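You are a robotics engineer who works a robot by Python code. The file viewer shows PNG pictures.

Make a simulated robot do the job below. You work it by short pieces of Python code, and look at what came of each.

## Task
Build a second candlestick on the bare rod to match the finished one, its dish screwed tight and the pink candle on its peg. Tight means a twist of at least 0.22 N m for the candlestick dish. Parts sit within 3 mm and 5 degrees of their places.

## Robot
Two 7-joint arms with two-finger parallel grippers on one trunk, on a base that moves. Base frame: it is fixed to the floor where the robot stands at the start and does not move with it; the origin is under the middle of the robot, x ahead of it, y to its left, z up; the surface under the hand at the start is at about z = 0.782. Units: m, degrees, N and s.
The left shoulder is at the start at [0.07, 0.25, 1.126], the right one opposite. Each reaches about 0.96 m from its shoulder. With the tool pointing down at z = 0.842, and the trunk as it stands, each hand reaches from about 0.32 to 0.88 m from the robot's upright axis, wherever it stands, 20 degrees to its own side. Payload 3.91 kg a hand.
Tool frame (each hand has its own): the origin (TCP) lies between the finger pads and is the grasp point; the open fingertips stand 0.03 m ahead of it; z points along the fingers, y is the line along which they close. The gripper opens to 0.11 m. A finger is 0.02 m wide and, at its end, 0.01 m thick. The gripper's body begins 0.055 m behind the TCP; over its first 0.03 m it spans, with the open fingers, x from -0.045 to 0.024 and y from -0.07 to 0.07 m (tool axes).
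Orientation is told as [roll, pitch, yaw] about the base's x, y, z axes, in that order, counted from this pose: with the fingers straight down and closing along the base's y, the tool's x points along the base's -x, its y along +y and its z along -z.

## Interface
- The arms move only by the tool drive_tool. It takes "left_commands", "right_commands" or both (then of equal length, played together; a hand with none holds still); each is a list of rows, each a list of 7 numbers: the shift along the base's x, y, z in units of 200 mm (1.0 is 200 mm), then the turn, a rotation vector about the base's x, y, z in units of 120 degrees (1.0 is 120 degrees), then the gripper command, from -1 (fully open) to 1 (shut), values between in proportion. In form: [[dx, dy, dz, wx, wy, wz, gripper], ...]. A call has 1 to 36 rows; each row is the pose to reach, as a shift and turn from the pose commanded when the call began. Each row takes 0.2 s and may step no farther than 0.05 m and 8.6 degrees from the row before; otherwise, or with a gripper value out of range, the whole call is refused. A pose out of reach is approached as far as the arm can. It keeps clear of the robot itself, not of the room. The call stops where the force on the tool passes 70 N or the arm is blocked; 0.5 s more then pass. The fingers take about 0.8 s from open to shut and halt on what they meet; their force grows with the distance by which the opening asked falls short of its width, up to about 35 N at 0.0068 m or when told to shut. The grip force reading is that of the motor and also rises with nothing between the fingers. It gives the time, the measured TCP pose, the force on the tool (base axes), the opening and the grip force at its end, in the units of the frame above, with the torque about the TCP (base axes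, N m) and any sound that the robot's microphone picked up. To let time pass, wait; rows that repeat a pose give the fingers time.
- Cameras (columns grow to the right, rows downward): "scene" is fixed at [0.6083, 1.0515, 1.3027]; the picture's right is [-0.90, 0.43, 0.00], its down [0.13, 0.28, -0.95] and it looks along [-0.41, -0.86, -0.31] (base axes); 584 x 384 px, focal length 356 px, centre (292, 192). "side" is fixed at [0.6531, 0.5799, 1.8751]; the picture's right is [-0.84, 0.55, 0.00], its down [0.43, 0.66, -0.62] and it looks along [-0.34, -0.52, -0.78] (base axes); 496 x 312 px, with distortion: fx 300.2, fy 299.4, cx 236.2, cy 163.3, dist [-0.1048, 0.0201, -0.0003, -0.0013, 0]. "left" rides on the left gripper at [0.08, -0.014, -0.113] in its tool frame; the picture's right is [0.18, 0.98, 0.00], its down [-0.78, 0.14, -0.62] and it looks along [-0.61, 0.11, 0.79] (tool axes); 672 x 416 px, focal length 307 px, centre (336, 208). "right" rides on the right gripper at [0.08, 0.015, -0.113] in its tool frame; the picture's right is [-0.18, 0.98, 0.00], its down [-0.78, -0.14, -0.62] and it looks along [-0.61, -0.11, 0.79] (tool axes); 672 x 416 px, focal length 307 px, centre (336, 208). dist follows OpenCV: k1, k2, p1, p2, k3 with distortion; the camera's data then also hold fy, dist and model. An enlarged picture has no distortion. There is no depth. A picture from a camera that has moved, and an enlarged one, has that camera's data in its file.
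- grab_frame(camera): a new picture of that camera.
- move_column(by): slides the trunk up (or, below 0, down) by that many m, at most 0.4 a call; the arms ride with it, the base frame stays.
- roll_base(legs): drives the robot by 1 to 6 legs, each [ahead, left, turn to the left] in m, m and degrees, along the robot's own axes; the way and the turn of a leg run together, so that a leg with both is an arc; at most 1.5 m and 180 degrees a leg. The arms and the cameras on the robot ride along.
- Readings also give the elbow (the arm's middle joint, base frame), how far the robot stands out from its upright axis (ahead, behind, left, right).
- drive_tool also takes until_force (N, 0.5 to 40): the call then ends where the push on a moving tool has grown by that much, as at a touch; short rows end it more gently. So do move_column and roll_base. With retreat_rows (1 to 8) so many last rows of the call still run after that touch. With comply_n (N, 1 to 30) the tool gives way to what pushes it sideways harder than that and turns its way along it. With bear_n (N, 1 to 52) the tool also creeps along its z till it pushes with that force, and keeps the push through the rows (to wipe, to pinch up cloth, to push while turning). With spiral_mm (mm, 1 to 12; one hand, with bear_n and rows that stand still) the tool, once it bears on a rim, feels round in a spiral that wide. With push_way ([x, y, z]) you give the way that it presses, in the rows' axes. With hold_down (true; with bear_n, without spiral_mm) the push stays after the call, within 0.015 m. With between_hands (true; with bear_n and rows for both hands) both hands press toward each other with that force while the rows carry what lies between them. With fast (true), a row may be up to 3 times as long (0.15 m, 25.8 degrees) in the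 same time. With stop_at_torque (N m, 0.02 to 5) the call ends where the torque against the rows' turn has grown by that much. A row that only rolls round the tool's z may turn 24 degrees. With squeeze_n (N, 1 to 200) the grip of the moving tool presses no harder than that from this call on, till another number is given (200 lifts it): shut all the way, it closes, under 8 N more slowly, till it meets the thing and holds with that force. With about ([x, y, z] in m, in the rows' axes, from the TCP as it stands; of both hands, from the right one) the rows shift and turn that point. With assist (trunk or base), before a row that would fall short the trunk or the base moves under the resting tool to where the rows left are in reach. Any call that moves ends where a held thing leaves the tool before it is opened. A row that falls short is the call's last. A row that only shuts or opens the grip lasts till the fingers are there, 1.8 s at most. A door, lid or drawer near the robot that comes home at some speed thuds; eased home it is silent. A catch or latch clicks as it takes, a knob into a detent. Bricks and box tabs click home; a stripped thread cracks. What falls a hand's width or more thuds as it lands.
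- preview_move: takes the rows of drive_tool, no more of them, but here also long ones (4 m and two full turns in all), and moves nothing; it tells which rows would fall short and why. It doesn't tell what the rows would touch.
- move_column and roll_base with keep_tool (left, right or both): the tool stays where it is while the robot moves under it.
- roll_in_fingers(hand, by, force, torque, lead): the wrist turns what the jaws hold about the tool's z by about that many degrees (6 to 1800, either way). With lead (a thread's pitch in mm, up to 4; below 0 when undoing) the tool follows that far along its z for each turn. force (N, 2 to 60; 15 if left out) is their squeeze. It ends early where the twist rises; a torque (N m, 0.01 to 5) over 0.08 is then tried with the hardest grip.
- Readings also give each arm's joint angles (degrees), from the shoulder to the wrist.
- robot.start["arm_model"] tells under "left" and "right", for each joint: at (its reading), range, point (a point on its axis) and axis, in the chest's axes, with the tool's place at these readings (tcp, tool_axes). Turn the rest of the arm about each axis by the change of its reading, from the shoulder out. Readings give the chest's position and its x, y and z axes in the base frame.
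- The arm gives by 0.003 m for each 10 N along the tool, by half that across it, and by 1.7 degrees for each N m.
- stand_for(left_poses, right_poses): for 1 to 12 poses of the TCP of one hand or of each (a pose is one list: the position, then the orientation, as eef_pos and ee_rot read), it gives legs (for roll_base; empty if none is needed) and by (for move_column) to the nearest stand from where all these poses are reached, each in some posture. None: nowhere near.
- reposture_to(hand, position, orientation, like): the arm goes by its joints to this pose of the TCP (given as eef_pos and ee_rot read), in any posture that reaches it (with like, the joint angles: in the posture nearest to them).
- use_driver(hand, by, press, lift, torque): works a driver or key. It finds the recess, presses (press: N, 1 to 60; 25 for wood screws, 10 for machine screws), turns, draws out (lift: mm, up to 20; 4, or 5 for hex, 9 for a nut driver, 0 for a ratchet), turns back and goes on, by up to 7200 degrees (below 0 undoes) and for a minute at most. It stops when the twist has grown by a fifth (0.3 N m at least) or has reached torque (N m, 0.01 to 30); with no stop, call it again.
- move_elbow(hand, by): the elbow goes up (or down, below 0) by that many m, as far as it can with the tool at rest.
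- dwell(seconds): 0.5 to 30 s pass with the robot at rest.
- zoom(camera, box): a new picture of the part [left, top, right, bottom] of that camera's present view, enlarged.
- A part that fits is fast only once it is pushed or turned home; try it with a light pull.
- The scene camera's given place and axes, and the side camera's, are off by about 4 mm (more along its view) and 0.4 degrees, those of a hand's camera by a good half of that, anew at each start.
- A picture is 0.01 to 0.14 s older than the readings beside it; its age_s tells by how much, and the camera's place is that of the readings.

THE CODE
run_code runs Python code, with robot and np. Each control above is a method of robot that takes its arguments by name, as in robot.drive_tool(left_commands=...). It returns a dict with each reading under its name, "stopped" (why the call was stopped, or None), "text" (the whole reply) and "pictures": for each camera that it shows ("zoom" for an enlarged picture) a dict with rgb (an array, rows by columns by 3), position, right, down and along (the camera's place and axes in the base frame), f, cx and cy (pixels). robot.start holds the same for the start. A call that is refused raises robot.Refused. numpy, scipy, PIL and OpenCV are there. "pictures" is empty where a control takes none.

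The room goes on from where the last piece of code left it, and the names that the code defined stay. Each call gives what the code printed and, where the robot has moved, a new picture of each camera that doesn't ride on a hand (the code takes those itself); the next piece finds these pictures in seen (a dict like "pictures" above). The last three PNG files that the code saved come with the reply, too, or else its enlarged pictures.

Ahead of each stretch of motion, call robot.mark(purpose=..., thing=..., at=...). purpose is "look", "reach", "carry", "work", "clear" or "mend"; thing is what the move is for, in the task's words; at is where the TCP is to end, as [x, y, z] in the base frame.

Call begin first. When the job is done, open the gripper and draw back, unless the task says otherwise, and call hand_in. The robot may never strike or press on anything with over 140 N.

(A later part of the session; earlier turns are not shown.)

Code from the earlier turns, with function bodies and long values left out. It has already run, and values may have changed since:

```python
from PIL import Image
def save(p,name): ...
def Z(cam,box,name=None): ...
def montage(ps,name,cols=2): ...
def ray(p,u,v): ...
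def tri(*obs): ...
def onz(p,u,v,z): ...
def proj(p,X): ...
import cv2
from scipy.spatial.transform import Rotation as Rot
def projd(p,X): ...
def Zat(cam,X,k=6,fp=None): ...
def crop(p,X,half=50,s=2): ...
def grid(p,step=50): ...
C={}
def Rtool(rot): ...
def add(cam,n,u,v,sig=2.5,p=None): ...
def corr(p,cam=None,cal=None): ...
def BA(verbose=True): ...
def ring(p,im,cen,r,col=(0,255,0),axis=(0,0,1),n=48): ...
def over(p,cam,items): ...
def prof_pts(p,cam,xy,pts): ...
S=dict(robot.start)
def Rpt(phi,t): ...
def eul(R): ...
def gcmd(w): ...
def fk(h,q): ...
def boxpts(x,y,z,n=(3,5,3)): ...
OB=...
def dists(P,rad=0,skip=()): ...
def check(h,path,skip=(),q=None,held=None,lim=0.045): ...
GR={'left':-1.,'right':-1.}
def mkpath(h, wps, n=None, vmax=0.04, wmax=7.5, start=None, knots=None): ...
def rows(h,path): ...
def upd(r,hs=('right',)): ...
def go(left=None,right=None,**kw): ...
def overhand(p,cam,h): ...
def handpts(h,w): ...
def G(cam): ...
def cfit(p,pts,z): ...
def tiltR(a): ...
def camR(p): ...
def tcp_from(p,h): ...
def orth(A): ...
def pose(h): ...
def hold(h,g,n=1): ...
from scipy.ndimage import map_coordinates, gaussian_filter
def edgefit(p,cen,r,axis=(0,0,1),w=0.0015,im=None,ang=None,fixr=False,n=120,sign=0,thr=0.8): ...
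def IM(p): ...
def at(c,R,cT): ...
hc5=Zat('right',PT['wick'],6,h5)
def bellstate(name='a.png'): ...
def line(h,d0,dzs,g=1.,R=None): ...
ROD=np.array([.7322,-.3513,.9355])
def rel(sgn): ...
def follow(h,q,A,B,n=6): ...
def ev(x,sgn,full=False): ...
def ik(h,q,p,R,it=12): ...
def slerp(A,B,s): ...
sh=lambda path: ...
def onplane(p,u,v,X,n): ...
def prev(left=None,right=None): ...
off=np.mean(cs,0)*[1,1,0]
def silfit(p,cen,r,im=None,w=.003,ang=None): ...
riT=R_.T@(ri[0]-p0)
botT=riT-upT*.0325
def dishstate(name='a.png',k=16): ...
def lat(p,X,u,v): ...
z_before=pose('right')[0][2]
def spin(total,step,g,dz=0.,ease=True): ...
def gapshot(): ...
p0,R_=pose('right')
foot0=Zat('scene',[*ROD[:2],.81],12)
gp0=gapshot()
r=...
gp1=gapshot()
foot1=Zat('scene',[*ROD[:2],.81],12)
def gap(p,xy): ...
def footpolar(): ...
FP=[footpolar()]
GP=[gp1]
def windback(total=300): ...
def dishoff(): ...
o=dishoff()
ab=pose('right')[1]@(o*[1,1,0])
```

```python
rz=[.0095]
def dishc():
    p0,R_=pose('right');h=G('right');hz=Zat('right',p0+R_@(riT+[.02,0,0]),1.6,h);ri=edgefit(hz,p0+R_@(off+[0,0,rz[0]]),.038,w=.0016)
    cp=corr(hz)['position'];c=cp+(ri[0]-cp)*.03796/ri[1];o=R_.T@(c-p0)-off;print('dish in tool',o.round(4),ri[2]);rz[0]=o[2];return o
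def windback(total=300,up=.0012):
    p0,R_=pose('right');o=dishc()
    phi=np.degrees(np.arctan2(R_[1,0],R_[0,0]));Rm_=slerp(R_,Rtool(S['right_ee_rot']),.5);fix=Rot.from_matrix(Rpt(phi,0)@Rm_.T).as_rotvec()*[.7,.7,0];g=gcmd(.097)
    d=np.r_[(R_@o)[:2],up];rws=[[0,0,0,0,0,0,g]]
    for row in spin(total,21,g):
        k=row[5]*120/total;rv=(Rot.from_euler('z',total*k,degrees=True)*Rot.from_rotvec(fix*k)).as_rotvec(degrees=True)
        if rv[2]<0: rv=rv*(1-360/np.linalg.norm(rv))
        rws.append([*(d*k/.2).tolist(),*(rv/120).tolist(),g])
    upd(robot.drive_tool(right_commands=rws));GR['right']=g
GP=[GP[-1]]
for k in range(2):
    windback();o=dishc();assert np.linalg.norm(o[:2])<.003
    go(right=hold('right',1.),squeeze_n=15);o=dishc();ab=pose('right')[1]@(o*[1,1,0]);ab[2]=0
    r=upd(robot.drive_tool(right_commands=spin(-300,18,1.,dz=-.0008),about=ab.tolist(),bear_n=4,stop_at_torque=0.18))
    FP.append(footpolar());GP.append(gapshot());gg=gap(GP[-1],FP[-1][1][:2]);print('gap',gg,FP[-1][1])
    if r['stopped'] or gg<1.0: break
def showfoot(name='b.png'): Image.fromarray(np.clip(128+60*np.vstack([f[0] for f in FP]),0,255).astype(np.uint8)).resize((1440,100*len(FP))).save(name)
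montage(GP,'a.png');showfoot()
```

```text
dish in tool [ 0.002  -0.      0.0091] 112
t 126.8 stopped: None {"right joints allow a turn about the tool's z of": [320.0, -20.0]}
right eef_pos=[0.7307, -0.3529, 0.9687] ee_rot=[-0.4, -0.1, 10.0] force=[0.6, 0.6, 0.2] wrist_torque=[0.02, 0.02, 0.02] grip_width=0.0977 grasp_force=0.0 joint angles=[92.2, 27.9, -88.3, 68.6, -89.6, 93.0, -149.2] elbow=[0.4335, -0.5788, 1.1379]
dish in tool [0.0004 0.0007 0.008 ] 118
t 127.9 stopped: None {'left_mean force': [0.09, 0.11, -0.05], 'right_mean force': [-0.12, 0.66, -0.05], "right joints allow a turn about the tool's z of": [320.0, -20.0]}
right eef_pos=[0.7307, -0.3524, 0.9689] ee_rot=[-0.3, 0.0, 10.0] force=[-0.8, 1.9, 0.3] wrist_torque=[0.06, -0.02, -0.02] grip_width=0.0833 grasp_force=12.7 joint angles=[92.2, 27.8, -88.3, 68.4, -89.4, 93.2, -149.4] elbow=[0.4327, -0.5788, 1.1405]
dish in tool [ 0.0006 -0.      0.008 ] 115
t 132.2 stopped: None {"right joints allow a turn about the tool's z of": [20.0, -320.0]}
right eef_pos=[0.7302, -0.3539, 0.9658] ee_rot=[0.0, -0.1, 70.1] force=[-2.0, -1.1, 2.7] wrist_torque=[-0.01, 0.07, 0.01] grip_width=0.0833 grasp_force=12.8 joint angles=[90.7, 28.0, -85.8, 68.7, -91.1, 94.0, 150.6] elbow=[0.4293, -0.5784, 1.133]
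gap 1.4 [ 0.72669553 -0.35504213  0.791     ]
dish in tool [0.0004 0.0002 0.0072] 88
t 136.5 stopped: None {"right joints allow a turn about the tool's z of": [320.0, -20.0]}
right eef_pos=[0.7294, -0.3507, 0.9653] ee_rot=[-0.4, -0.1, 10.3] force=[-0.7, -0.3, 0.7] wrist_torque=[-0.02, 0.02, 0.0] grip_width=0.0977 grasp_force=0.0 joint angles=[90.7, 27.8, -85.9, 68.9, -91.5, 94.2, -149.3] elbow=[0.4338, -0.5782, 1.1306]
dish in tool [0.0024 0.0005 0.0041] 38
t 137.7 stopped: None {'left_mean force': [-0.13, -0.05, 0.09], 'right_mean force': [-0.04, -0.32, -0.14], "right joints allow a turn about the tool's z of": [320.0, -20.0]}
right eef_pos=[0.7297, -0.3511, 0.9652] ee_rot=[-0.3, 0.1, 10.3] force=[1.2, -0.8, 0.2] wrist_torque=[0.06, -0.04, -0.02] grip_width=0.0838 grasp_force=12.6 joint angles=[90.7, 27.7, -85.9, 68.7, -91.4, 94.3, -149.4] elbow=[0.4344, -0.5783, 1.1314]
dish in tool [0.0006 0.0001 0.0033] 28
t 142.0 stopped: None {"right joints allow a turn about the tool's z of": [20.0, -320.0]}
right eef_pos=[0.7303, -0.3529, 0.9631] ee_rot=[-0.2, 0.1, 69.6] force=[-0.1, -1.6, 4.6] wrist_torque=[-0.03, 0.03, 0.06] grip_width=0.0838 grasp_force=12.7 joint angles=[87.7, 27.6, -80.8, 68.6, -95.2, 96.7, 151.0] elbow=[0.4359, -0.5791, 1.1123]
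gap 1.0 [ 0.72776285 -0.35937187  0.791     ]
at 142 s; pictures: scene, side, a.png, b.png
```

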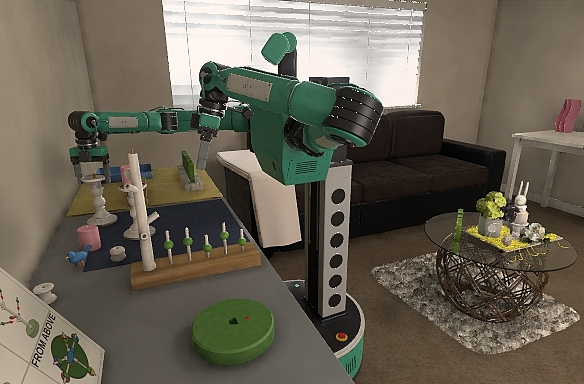

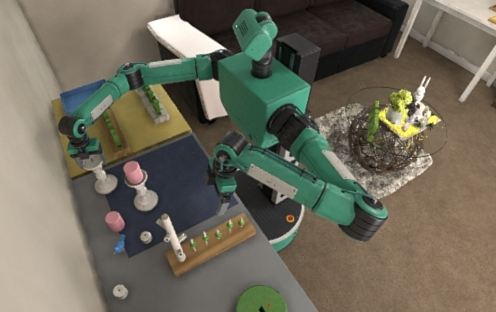

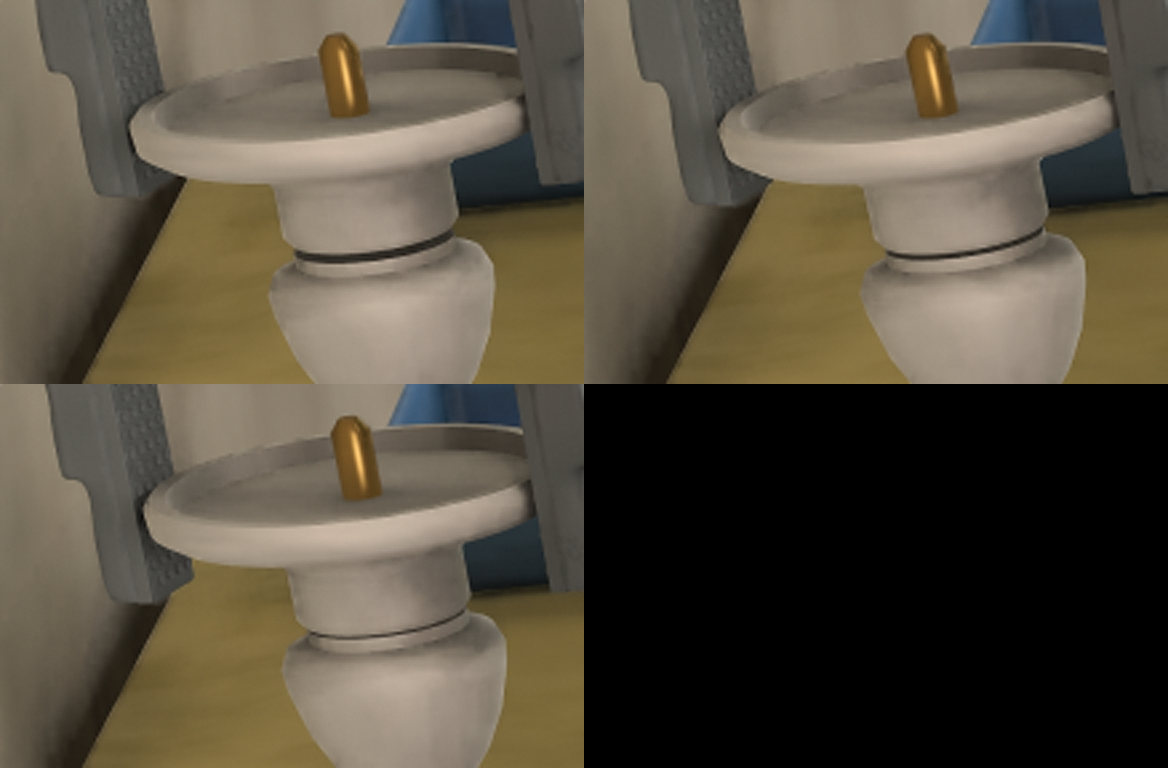

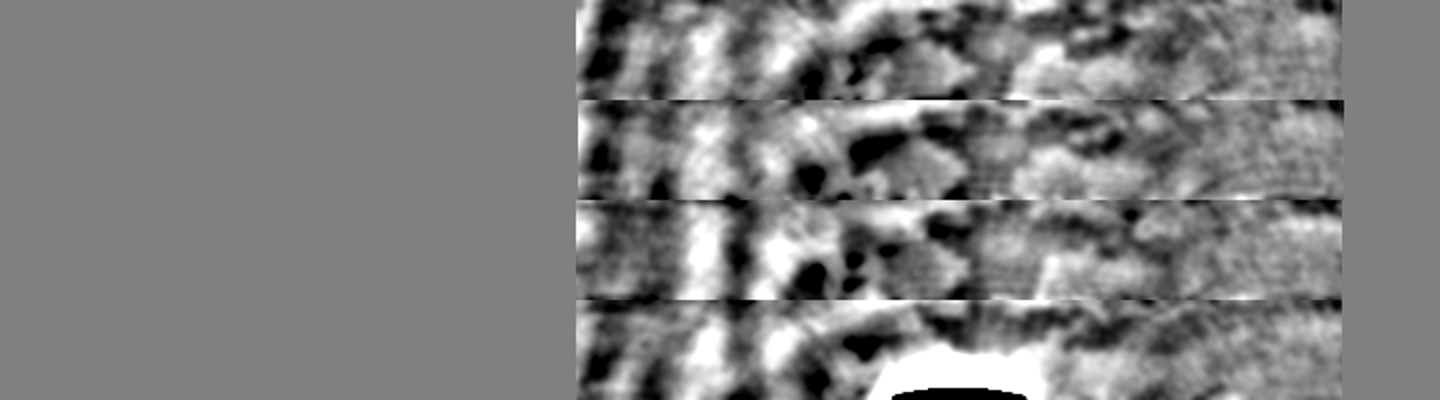

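```python
h=G('right');p0,R_=pose('right');hf=Zat('right',[*ROD[:2],.795],2.5,h);im=IM(hf)
fb=edgefit(hf,[*FP[-1][1][:2],.791],.05094,w=.004,fixr=False,ang=np.r_[-10:190:3],im=im);ft=edgefit(hf,[*fb[0][:2],.8064],.029,w=.001,fixr=True,ang=np.r_[0:180:3],im=im,sign=1);print(fb,ft,p0,eul(R_))
sz=Zat('scene',[.728,-.355,.88],5.5)
montage([h,im,grid(sz),Zat('side',[.728,-.355,.86],6)],'a.png')
```

```text
(array([ 0.72761704, -0.35961014,  0.791     ]), np.float64(0.05087879646306413), 67) (array([ 0.72799902, -0.35885706,  0.8064    ]), 0.029, 60) [ 0.72931137 -0.35277654  0.96209468] [-9.02319861e-02  2.01925141e-02  6.96183514e+01]
at 142 s; pictures: a.png
```

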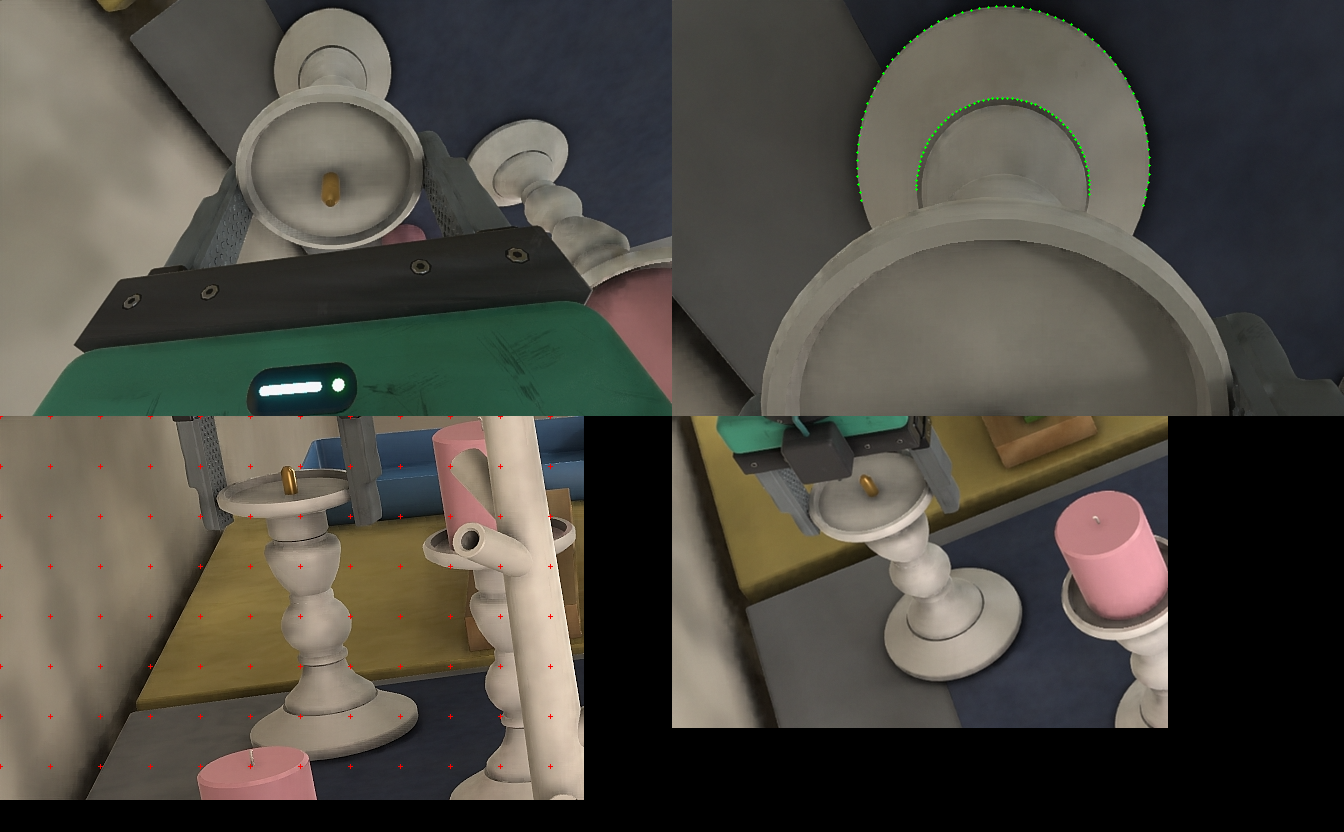

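```python
# gp0: hand at yaw 9.9, pitch 0.6, before the first turn
Rq=Rtool([-0.1,0.6,9.9]);pq=np.array([.7325,-.352,.9735])
im=IM(gp0);q=corr(gp0)
for x in(-.01,.01):
    for y in(.042,.054):
        a,b=proj(q,[pq+Rq@[x,y,.03],pq+Rq@[x,y,-.01]]);cv2.line(im,tuple((a*16).astype(int)),tuple((b*16).astype(int)),(0,255,0) if y<.05 else (255,0,0),1,cv2.LINE_AA,4)
ring(q,im,pq+Rq@[0,0,.014],.0425);ring(q,im,pq+Rq@[0,0,.0435],.0175)
Image.fromarray(im).resize((1168,768),Image.BICUBIC).save('a.png')
```

```text
at 142 s; pictures: a.png
```

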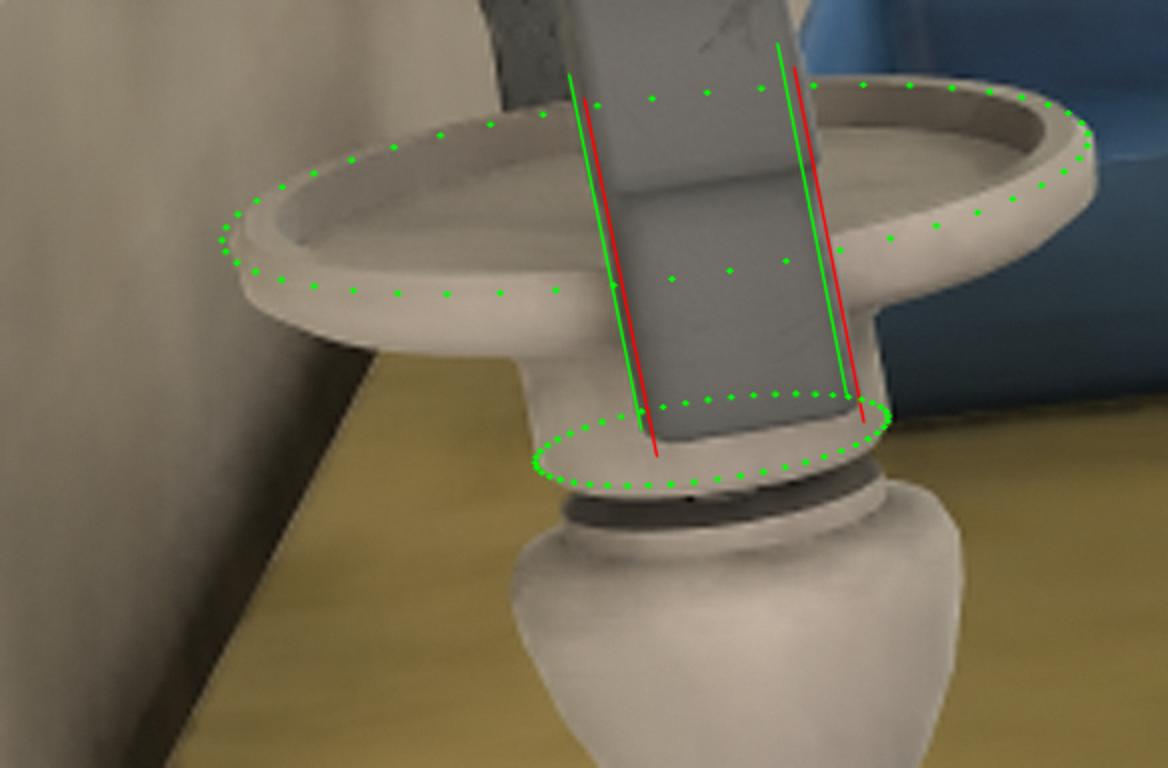

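```python
def windback(total,d,w=.107):
    p0,R_=pose('right');g=gcmd(w);rws=[[0,0,0,0,0,0,g]]
    for row in spin(total,21,g):
        k=min(1,row[5]*120/total*3);rws.append([*(np.array(d)*k/.2).tolist(),*row[3:]])
    upd(robot.drive_tool(right_commands=rws));GR['right']=g
windback(300,[*(fb[0]-p0)[:2],.005]);rz[0]=.0095
o=dishc();o=dishc();FP.append(footpolar());print(FP[-1][1],pose('right')[0])
montage([G('right'),Zat('scene',[.728,-.355,.88],5.5),gapshot()],'a.png')
```

```text
t 146.7 stopped: None {"right joints allow a turn about the tool's z of": [320.0, -20.0]}
right eef_pos=[0.7277, -0.3569, 0.9658] ee_rot=[-0.2, 0.3, 10.0] force=[-0.4, 0.0, 0.2] wrist_torque=[0.02, -0.02, -0.03] grip_width=0.1073 grasp_force=0.0 joint angles=[89.7, 28.5, -84.1, 69.3, -92.5, 95.4, -149.4] elbow=[0.4298, -0.5818, 1.1264]
dish in tool [ 0.0003 -0.0004  0.0073] 117
dish in tool [ 0.0003 -0.0004  0.0073] 118
[ 0.72853636 -0.35797452  0.791     ] [ 0.72859896 -0.35892109  0.96513183]
at 147 s; pictures: scene, side, a.png
```

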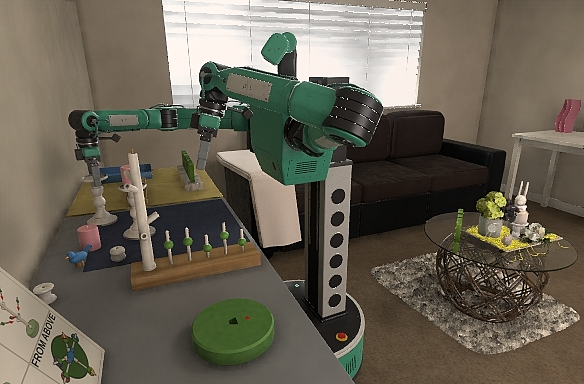

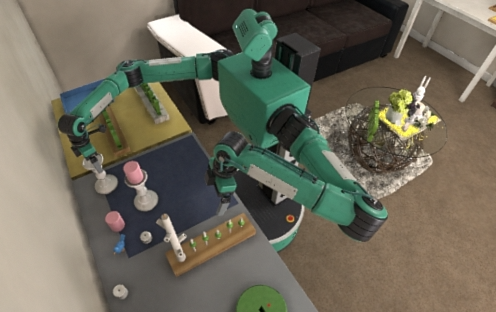

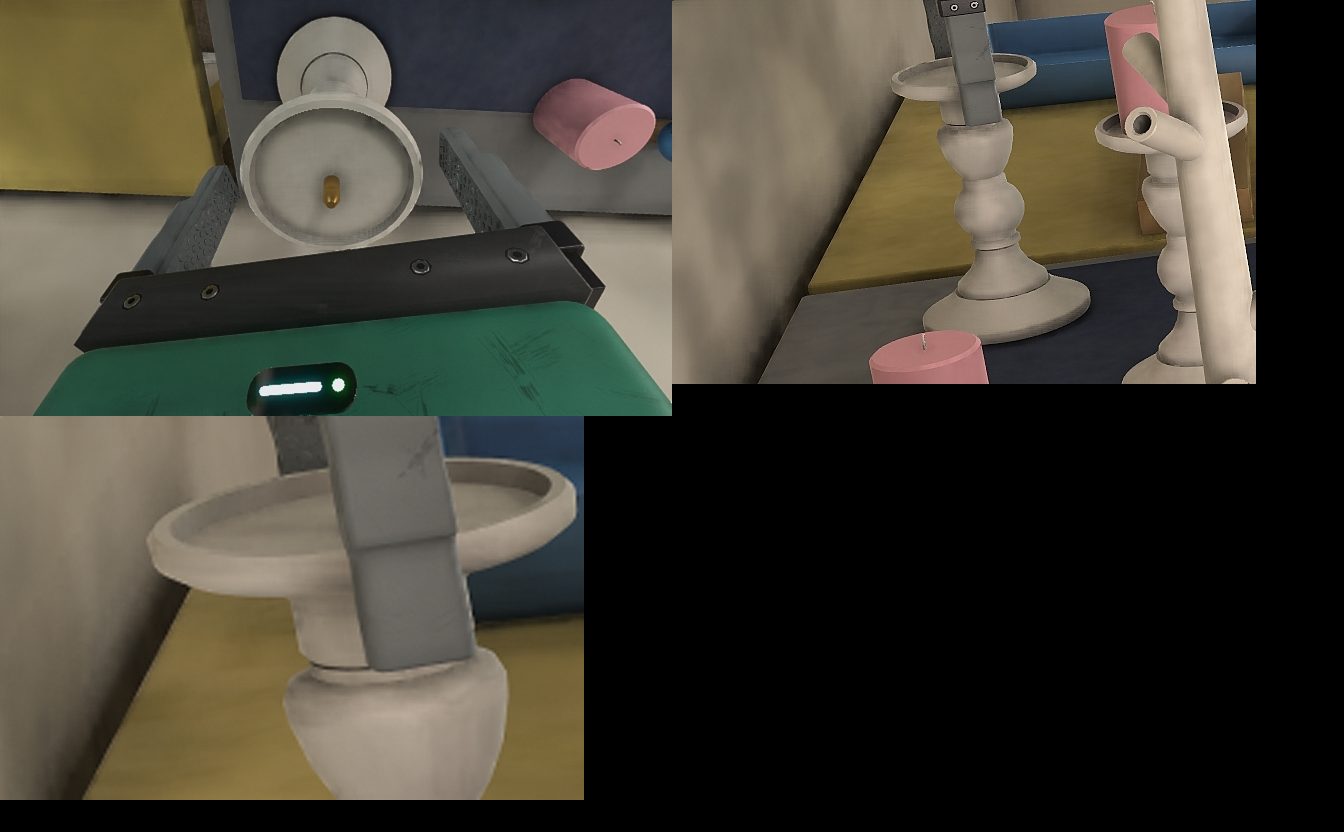

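```python
go(right=hold('right',1.),squeeze_n=25);o=dishc();ab=pose('right')[1]@(o*[1,1,0]);ab[2]=0
r=upd(robot.drive_tool(right_commands=spin(-290,8.6,1.),about=ab.tolist(),bear_n=10,stop_at_torque=0.14))
FP.append(footpolar());GP.append(gapshot());print(FP[-1][1],pose('right')[0]);dishc()
montage(GP[-2:]+[G('right'),Zat('scene',[.728,-.355,.88],5.5)],'a.png');showfoot()
```

```text
t 147.8 stopped: None {'left_mean force': [0.03, 0.06, 0.0], 'right_mean force': [0.22, -0.45, 0.31], "right joints allow a turn about the tool's z of": [320.0, -20.0]}
right eef_pos=[0.7275, -0.3581, 0.9662] ee_rot=[0.0, 0.2, 10.2] force=[0.9, 0.5, -0.6] wrist_torque=[0.0, -0.09, 0.0] grip_width=0.0831 grasp_force=22.9 joint angles=[89.7, 28.5, -84.0, 69.2, -92.3, 95.3, -149.6] elbow=[0.4298, -0.5818, 1.1264]
dish in tool [0.001  0.     0.0076] 115
t 155.4 stopped: None {"right joints allow a turn about the tool's z of": [30.0, -310.0]}
right eef_pos=[0.7268, -0.3578, 0.963] ee_rot=[-0.7, -0.1, 80.3] force=[-0.3, -1.6, 7.1] wrist_torque=[-0.03, -0.19, 0.14] grip_width=0.0831 grasp_force=23.2 joint angles=[85.5, 28.3, -77.2, 70.1, -97.9, 97.9, 140.3] elbow=[0.4323, -0.5829, 1.0997]
[ 0.72683748 -0.35956237  0.791     ] [ 0.72660604 -0.35764234  0.95908291]
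dish in tool [-0.0007 -0.0002  0.0089] 53
at 155 s; pictures: scene, side, a.png, b.png
```

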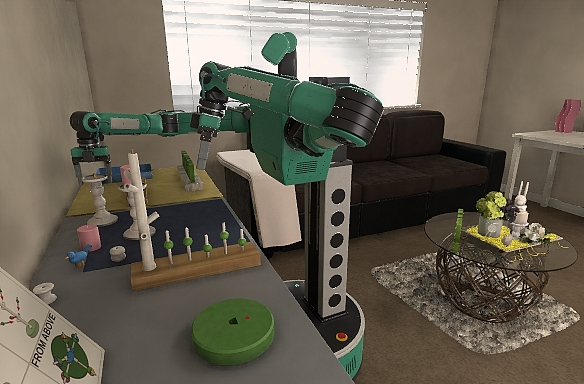

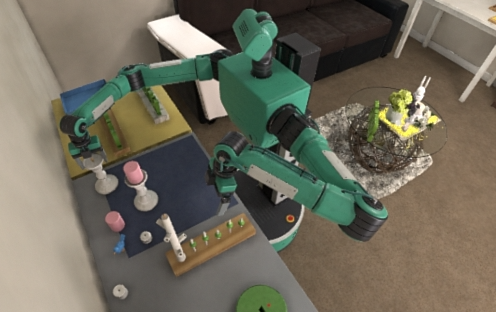

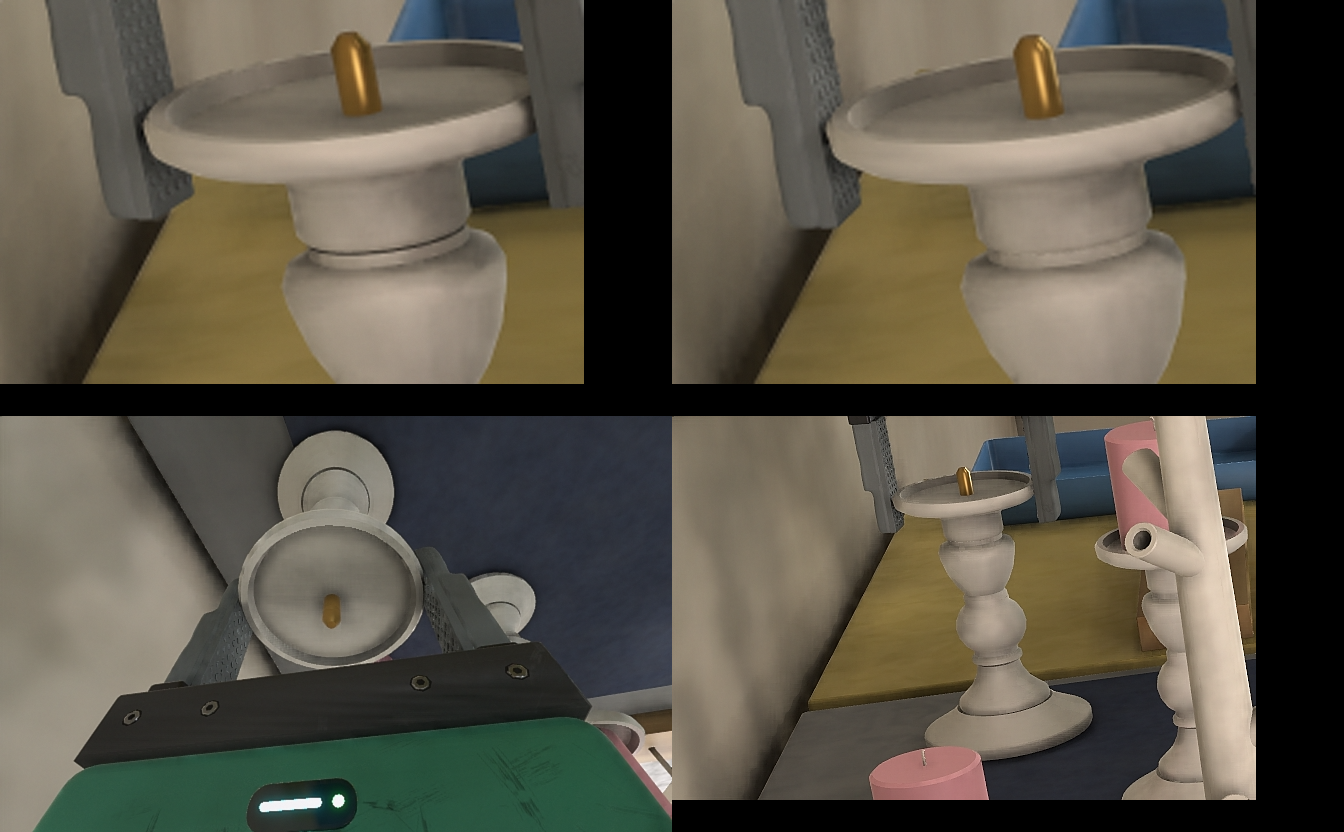

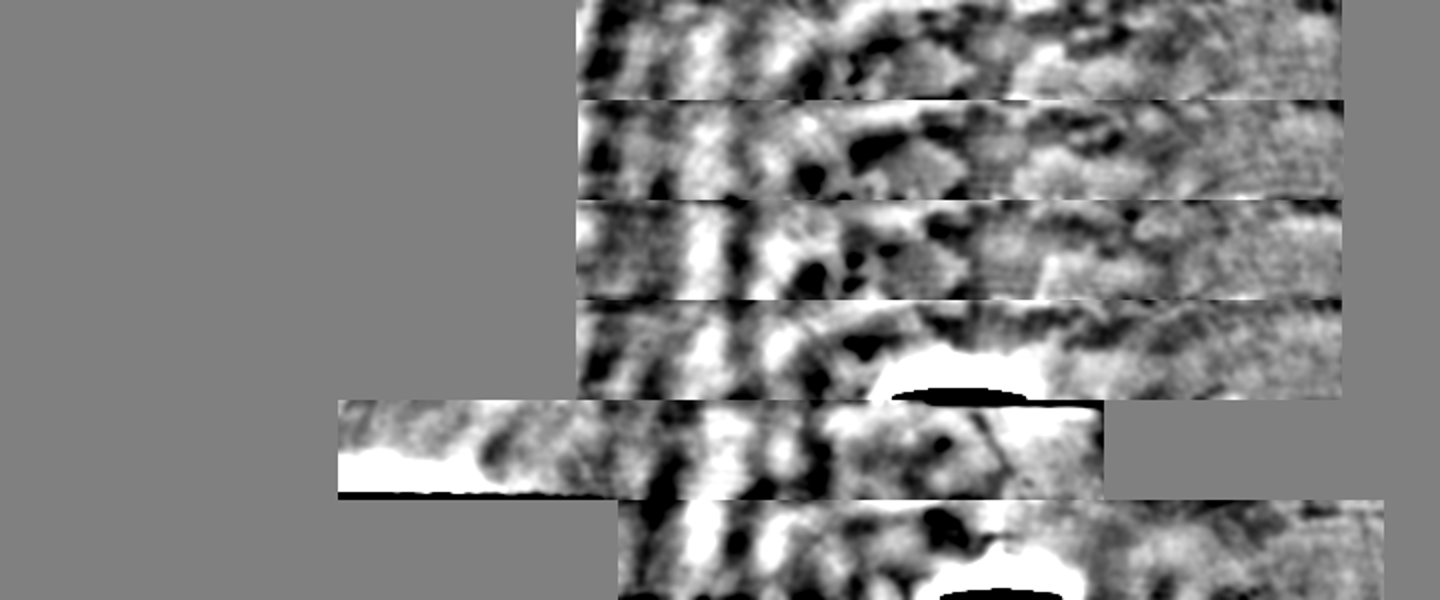

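```python
rws=[[0,0,0,0,0,0,1.]]*2+spin(-27,3,1.)
r=upd(robot.drive_tool(right_commands=rws,bear_n=20,stop_at_torque=0.2,squeeze_n=200))
T=[r['right_wrist_torque']]
for i in range(2):
    r=robot.dwell(seconds=0.5);T.append(r['right_wrist_torque']);S.update({k:v for k,v in r.items() if k!='pictures'})
print(T,r['right_mean force'])
FP.append(footpolar());showfoot();print(FP[-1][1])
```

```text
t 158.7 stopped: stopped in row 10 (right hand): the torque grew by the amount asked; the commanded pose is now the measured one {"right joints allow a turn about the tool's z of": [10.0, -330.0], 'stopped in row 10 (right hand)': 'the torque grew by the amount asked; the commanded pose is now the measured one'}
right eef_pos=[0.7284, -0.3565, 0.9572] ee_rot=[-0.4, -0.3, 61.4] force=[-1.2, -0.1, 1.6] wrist_torque=[0.05, -0.04, -0.02] grip_width=0.0832 grasp_force=34.7 joint angles=[84.9, 28.2, -76.6, 70.0, -98.6, 98.2, 159.2] elbow=[0.4304, -0.5823, 1.0946]
[[0.05, -0.04, -0.02], [-0.01, 0.01, 0.01], [0.06, 0.03, 0.03]] [-0.99, -0.03, 1.6]
[ 0.72723239 -0.35976703  0.791     ]
at 160 s; pictures: scene, side, b.png
```

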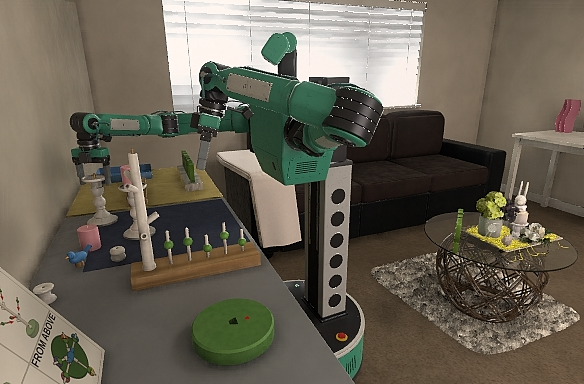

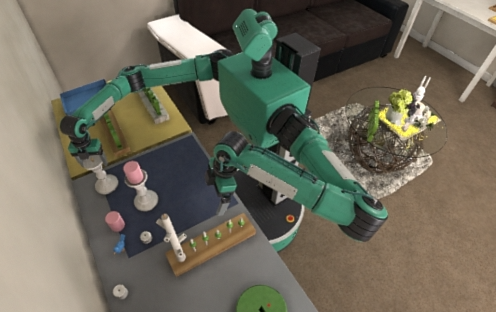

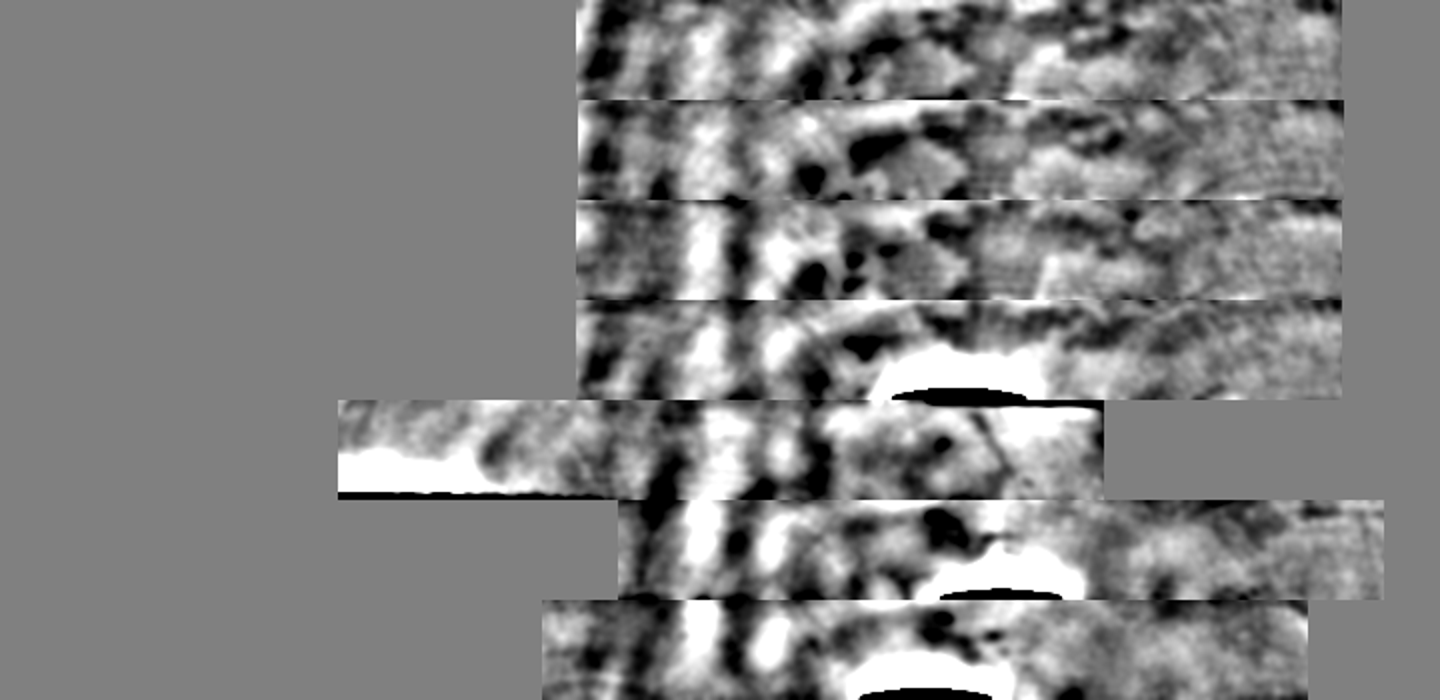

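```python
rws=[[0,0,0,0,0,0,1.]]*3+spin(-9,.9,1.,ease=False)
r=upd(robot.drive_tool(right_commands=rws,bear_n=12,stop_at_torque=0.31))
FP.append(footpolar());print(FP[-1][1]);FPall=FP;FP=FP[-3:];showfoot();FP=FPall
montage([gapshot(),Zat('scene',[.728,-.355,.88],5.5)],'a.png')
```

```text
t 162.4 stopped: stopped in row 10 (right hand): the torque grew by the amount asked; the commanded pose is now the measured one {"right joints allow a turn about the tool's z of": [10.0, -330.0], 'stopped in row 10 (right hand)': 'the torque grew by the amount asked; the commanded pose is now the measured one'}
right eef_pos=[0.7286, -0.3568, 0.957] ee_rot=[-0.9, -0.4, 58.0] force=[-0.5, 0.6, 1.8] wrist_torque=[-0.05, -0.1, -0.05] grip_width=0.0831 grasp_force=35.3 joint angles=[84.8, 28.1, -76.5, 70.1, -98.9, 98.0, 162.7] elbow=[0.4335, -0.5825, 1.0949]
[ 0.73203505 -0.35543677  0.791     ]
at 162 s; pictures: scene, side, b.png, a.png
```

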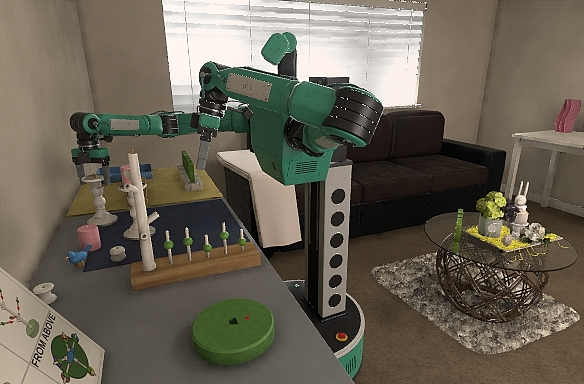

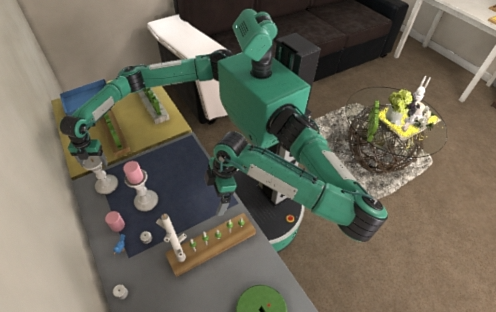

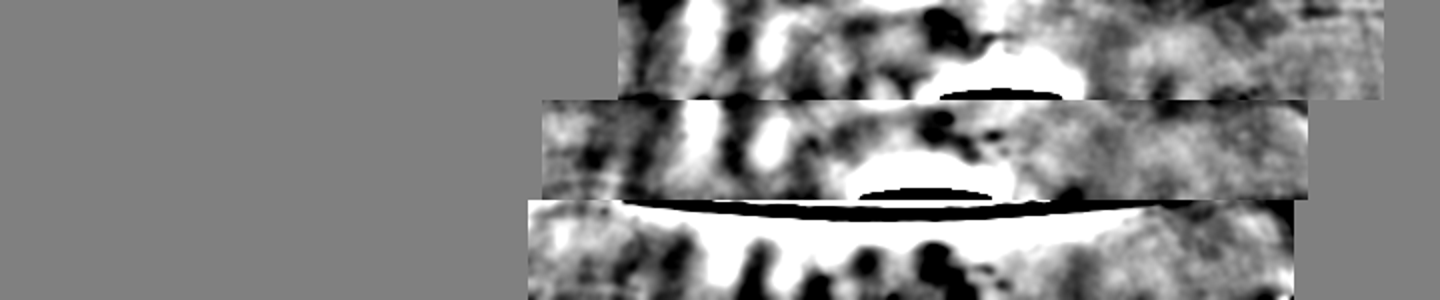

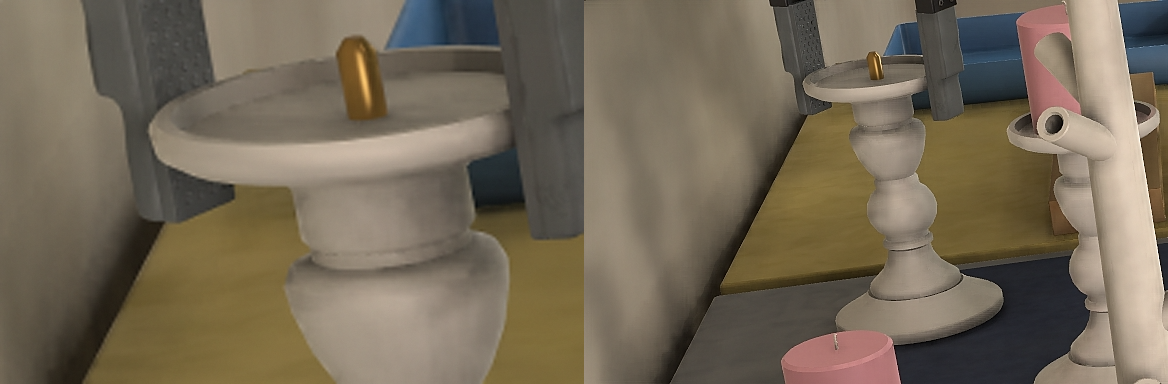

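```python
ROD=np.array([.728,-.358,.9355])
for n in('rod','foot','foot2','bell'): OB[n]=(ROD[:2],)+OB[n][1:]
OB['rod']=(ROD[:2],.004,.8,.972);OB['dish2']=(ROD[:2],.043,.94,.958)
print('wick',tri((corr(hc5),981-672,515-416),(corr(C['scene','wick']),135,80),(corr(C['side','wick']),79,104)))
cz=Zat('scene',[.753,-.137,.817],9);cs_=Zat('side',[.753,-.137,.817],9);cp=[([.7532,-.137],[(.852,.0262),(.8505,.028),(.783,.028)])]
montage([over(cz,'scene',cp),over(cs_,'side',cp),over(hc5,'right',cp)],'a.png')
CAN=np.array([.7532,-.137,.825]);kT=np.array([0,0,.012])
for t in(-15,-22,-30):
  for phi in(250,270,290):
    R=Rpt(phi,t);print(t,phi,end=' ')
    check('right',[(at(CAN+[0,0,dz],R,kT),R,gcmd(.08)) for dz in(.18,.18,.14,.1,.05,0)],skip=['candle','table'],lim=.04)
```

```text
wick (array([ 0.7529, -0.1365,  0.8529]), [0.3, 0.6, 0.6])
-15 250 right rows 6 q_end [  75.    6.  -76.   53. -102.   76.  154.] elbow [ 0.46 -0.43  1.03] ikerr 0.0 | near: [('fore', 'fin_candle', 14, 5), ('body', 'fin_dish', 20, 5), ('fore', 'fin_dish', 29, 5), ('body', 'fin_candle', 35, 4), ('body', 'fin_stem', 37, 5), ('wrist', 'fin_candle', 40, 5)]
-15 270 right rows 6 q_end [ 76.   4. -76.  46. -97.  79. 129.] elbow [ 0.46 -0.42  1.03] ikerr 0.0001 | near: [('fore', 'fin_candle', 21, 5), ('body', 'fin_dish', 31, 4), ('fore', 'fin_dish', 34, 5), ('cam', 'dish2', 35, 5)]
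-15 290 right rows 6 q_end [ 77.   0. -76.  37. -94.  84. 105.] elbow [ 0.46 -0.39  1.04] ikerr 0.0002 | near: [('fore', 'fin_candle', 21, 5), ('body', 'wall', 27, 0), ('wrist', 'wall', 35, 3), ('fore', 'fin_dish', 37, 5), ('body', 'fin_dish', 39, 4)]
-22 250 right rows 6 q_end [  72.   10.  -74.   57. -101.   71.  153.] elbow [ 0.45 -0.46  1.01] ikerr 0.0 | near: [('body', 'fin_dish', 16, 5), ('fore', 'fin_candle', 23, 5), ('body', 'fin_candle', 27, 3), ('fore', 'fin_dish', 28, 5), ('body', 'fin_stem', 29, 5), ('fore', 'dish2', 31, 5), ('cam', 'dish2', 34, 5), ('wrist', 'fin_candle', 35, 5), ('wrist', 'fin_dish', 36, 5)]
-22 270 right rows 6 q_end [ 74.   7. -73.  48. -94.  76. 127.] elbow [ 0.45 -0.43  1.02] ikerr 0.0001 | near: [('cam', 'dish2', 22, 5), ('fore', 'dish2', 24, 5), ('body', 'fin_dish', 32, 4), ('fore', 'fin_candle', 38, 5)]
-22 290 right rows 6 q_end [ 76.   1. -72.  36. -90.  83. 101.] elbow [ 0.46 -0.4   1.03] ikerr 0.0001 | near: [('body', 'wall', 22, 0), ('wrist', 'wall', 27, 0), ('fore', 'dish2', 29, 5), ('cam', 'dish2', 35, 5), ('fore', 'wall', 35, 0), ('fore', 'fin_candle', 37, 5), ('body', 'fin_dish', 39, 4)]
-30 250 right rows 6 q_end [  69.   13.  -71.   61. -100.   65.  152.] elbow [ 0.44 -0.48  0.99] ikerr 0.0 | near: [('body', 'fin_dish', 10, 4), ('fore', 'dish2', 15, 5), ('body', 'fin_candle', 23, 3), ('cam', 'dish2', 24, 4), ('body', 'fin_stem', 25, 5), ('wrist', 'fin_dish', 29, 5), ('fore', 'fin_dish', 29, 5), ('wrist', 'dish2', 33, 5), ('wrist', 'fin_candle', 34, 5), ('fore', 'fin_candle', 34, 5), ('flange', 'fin_dish', 37, 5), ('elbow', 'letters', 40, 5)]
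-30 270 right rows 6 q_end [ 71.   9. -69.  50. -91.  73. 124.] elbow [ 0.45 -0.45  1.  ] ikerr 0.0001 | near: [('fore', 'dish2', 4, 5), ('cam', 'dish2', 7, 4), ('cam', 'bell', 26, 5), ('wrist', 'dish2', 30, 5), ('fore', 'rod', 30, 5), ('body', 'fin_dish', 31, 4)]
-30 290 right rows 6 q_end [ 74.   1. -69.  33. -85.  83.  97.] elbow [ 0.46 -0.4   1.02] ikerr 0.0001 | near: [('fore', 'dish2', 8, 5), ('body', 'wall', 18, 0), ('wrist', 'wall', 19, 0), ('fore', 'wall', 27, 0), ('cam', 'dish2', 27, 4), ('fore', 'rod', 31, 5)]
at 162 s; pictures: a.png
```

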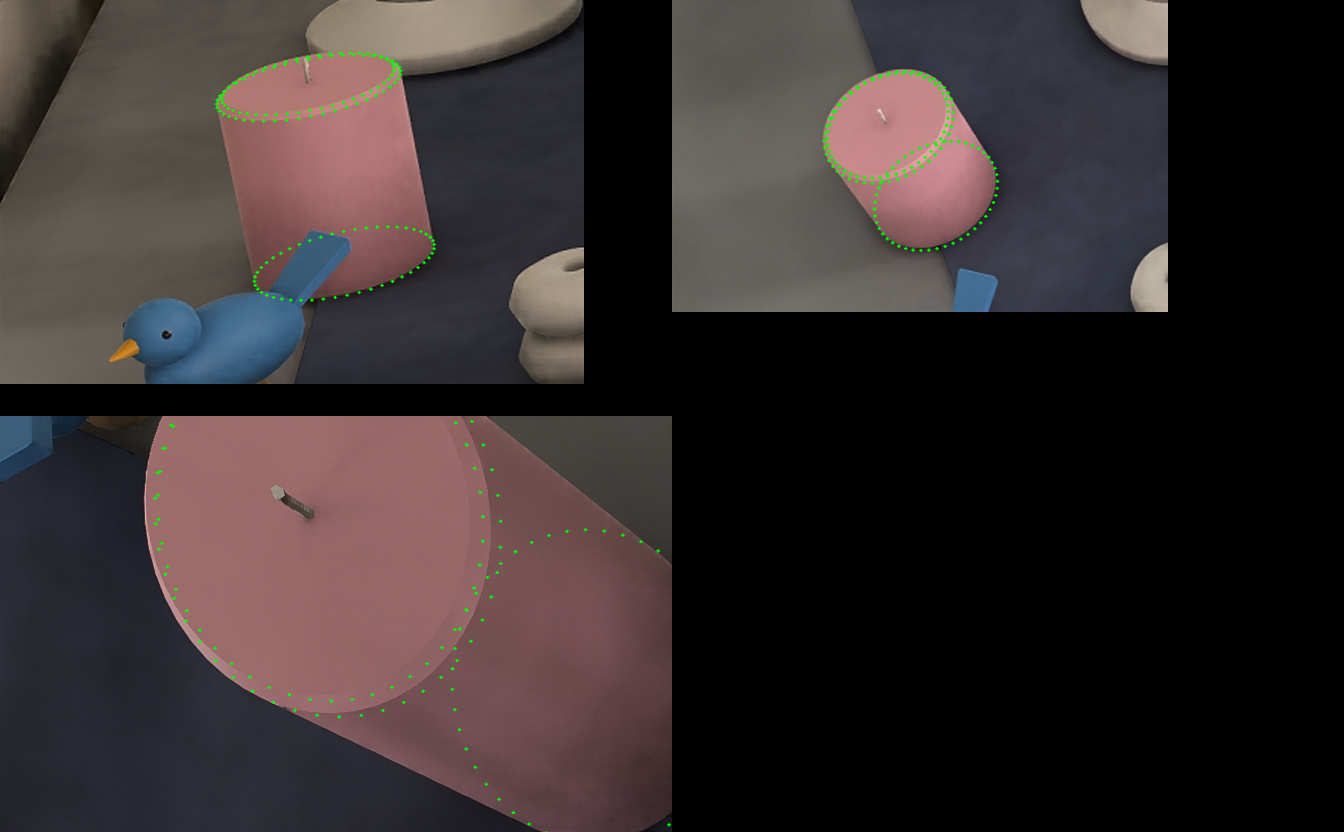

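```python
CAN=np.array([.753,-.1367,.833]);kT=np.array([0,0,.016]);chest0=list(S['chest position'])
q0=np.array(S['right_joint angles']);qup=ik('right',q0+[16,0,-28,0,22,-14,0],*pose('right'))[0];print(qup.round(),fk('right',qup)[2][3],fk('right',q0)[2][3])
for tz in(0,.07):
 S['chest position']=(np.array(chest0)+[0,0,tz]).tolist()
 for nm,qq in(('now',q0),('up',qup)):
  for t,phi in((-20,270),(-23,275),(-26,270)):
    R=Rpt(phi,t);print(tz,nm,t,phi,end=' ')
    check('right',[(at(CAN+[0,0,dz],R,kT),R,gcmd(.08)) for dz in(.18,.18,.14,.1,.05,0)],skip=['candle','table'],lim=.045,q=qq)
S['chest position']=chest0
```

```text
[ 100.   28. -105.   69.  -78.   83.  162.] [ 0.42790632 -0.57802528  1.18412848] [ 0.43102831 -0.57939738  1.09710482]
0 now -20 270 right rows 6 q_end [ 75.   6. -73.  49. -95.  78. 128.] elbow [ 0.46 -0.43  1.03] ikerr 0.0001 | near: [('cam', 'dish2', 23, 5), ('body', 'fin_dish', 31, 4), ('fore', 'fin_candle', 34, 5), ('fore', 'dish2', 36, 5), ('body', 'wall', 42, 0)]
0 now -23 275 right rows 6 q_end [ 74.   6. -72.  47. -92.  78. 121.] elbow [ 0.46 -0.43  1.02] ikerr 0.0 | near: [('cam', 'dish2', 15, 5), ('fore', 'dish2', 28, 5), ('body', 'fin_dish', 35, 4), ('body', 'wall', 36, 0), ('cam', 'bell', 37, 5), ('fore', 'fin_candle', 42, 5)]
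0 now -26 270 right rows 6 q_end [ 73.   8. -70.  50. -92.  75. 126.] elbow [ 0.45 -0.45  1.01] ikerr 0.0001 | near: [('cam', 'dish2', 14, 5), ('fore', 'dish2', 20, 5), ('body', 'fin_dish', 31, 5), ('cam', 'bell', 32, 5), ('fore', 'rod', 41, 5), ('body', 'wall', 42, 0)]
0 up -20 270 right rows 6 q_end [ 84.   7. -96.  49. -73.  68. 127.] elbow [ 0.47 -0.44  1.08] ikerr 0.0001 | near: [('cam', 'dish2', 23, 5), ('body', 'fin_dish', 31, 4), ('fore', 'fin_candle', 38, 5), ('body', 'wall', 42, 0)]
0 up -23 275 right rows 6 q_end [ 83.   7. -94.  47. -71.  69. 120.] elbow [ 0.47 -0.44  1.08] ikerr 0.0 | near: [('cam', 'dish2', 15, 5), ('body', 'fin_dish', 35, 4), ('body', 'wall', 36, 0), ('cam', 'bell', 37, 5), ('fore', 'dish2', 40, 5)]
0 up -26 270 right rows 6 q_end [ 82.  10. -93.  50. -71.  65. 125.] elbow [ 0.46 -0.45  1.07] ikerr 0.0001 | near: [('cam', 'dish2', 14, 5), ('body', 'fin_dish', 31, 5), ('cam', 'bell', 32, 5), ('fore', 'dish2', 32, 5), ('body', 'wall', 42, 0)]
0.07 now -20 270 right rows 6 q_end [ 70.   4. -74.  43. -96.  73. 124.] elbow [ 0.45 -0.42  1.07] ikerr 0.0001 | near: [('cam', 'dish2', 23, 5), ('fore', 'fin_candle', 29, 5), ('body', 'fin_dish', 31, 4), ('body', 'wall', 42, 0)]
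0.07 now -23 275 right rows 6 q_end [ 70.   4. -73.  41. -93.  74. 116.] elbow [ 0.45 -0.41  1.06] ikerr 0.0001 | near: [('cam', 'dish2', 15, 5), ('body', 'fin_dish', 35, 4), ('body', 'wall', 36, 0), ('fore', 'fin_candle', 37, 5), ('cam', 'bell', 37, 5), ('fore', 'dish2', 40, 5)]
0.07 now -26 270 right rows 6 q_end [ 69.   6. -72.  44. -93.  71. 121.] elbow [ 0.44 -0.43  1.06] ikerr 0.0001 | near: [('cam', 'dish2', 14, 5), ('body', 'fin_dish', 31, 5), ('cam', 'bell', 32, 5), ('fore', 'dish2', 32, 5), ('body', 'wall', 42, 0), ('fore', 'fin_candle', 44, 5)]
0.07 up -20 270 right rows 6 q_end [ 79.   5. -97.  43. -74.  64. 123.] elbow [ 0.46 -0.42  1.11] ikerr 0.0001 | near: [('cam', 'dish2', 23, 5), ('body', 'fin_dish', 31, 4), ('fore', 'fin_candle', 35, 5), ('body', 'wall', 42, 0)]
0.07 up -23 275 right rows 6 q_end [ 78.   5. -95.  41. -72.  65. 115.] elbow [ 0.46 -0.42  1.11] ikerr 0.0001 | near: [('cam', 'dish2', 15, 5), ('body', 'fin_dish', 35, 4), ('body', 'wall', 36, 0), ('cam', 'bell', 37, 5), ('fore', 'fin_candle', 42, 5)]
0.07 up -26 270 right rows 6 q_end [ 77.   7. -94.  44. -72.  62. 120.] elbow [ 0.46 -0.44  1.1 ] ikerr 0.0001 | near: [('cam', 'dish2', 14, 5), ('body', 'fin_dish', 31, 5), ('cam', 'bell', 32, 5), ('fore', 'dish2', 39, 5), ('body', 'wall', 42, 0)]
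at 162 s; pictures: none, as the robot has not moved
```

```python
Rk=Rpt(270,-19);pK=at(CAN,Rk,kT);p0,R_=pose('right');g=gcmd(.105)
pr=mkpath('right',[(p0+[0,.003,.06],slerp(R_,Rk,.05),g),([.75,-.235,1.025],slerp(R_,Rk,.8),gcmd(.09)),(pK+[.006,.004,.075],Rk,gcmd(.082))],start=(p0,R_,g),vmax=.035)
q=check('right',pr,lim=.045);check('right',[(pK,Rk,gcmd(.082))],q=q,lim=.045)
assert prev(right=pr+[(pK,Rk,gcmd(.082))])
```

```text
right rows 17 q_end [ 81.   5. -72.  48. -94.  84. 130.] elbow [ 0.47 -0.43  1.07] ikerr 0.0001 | near: [('fing', 'dish2', 10, 1), ('fing', 'bell', 29, 0), ('fing', 'candle', 30, 16), ('body', 'wall', 36, 16), ('body', 'fin_dish', 38, 16), ('body', 'rod', 45, 0)]
right rows 1 q_end [ 75.   6. -73.  48. -96.  78. 129.] elbow [ 0.46 -0.43  1.03] ikerr 0.0001 | near: [('fing', 'candle', 13, 0), ('cam', 'dish2', 25, 0), ('body', 'fin_dish', 31, 0), ('fore', 'fin_candle', 32, 0), ('fing', 'table', 35, 0), ('body', 'candle', 35, 0), ('fore', 'dish2', 39, 0), ('body', 'wall', 42, 0), ('fore', 'fin_dish', 45, 0)]
preview: every row is in reach
at 162 s; pictures: scene, side
```

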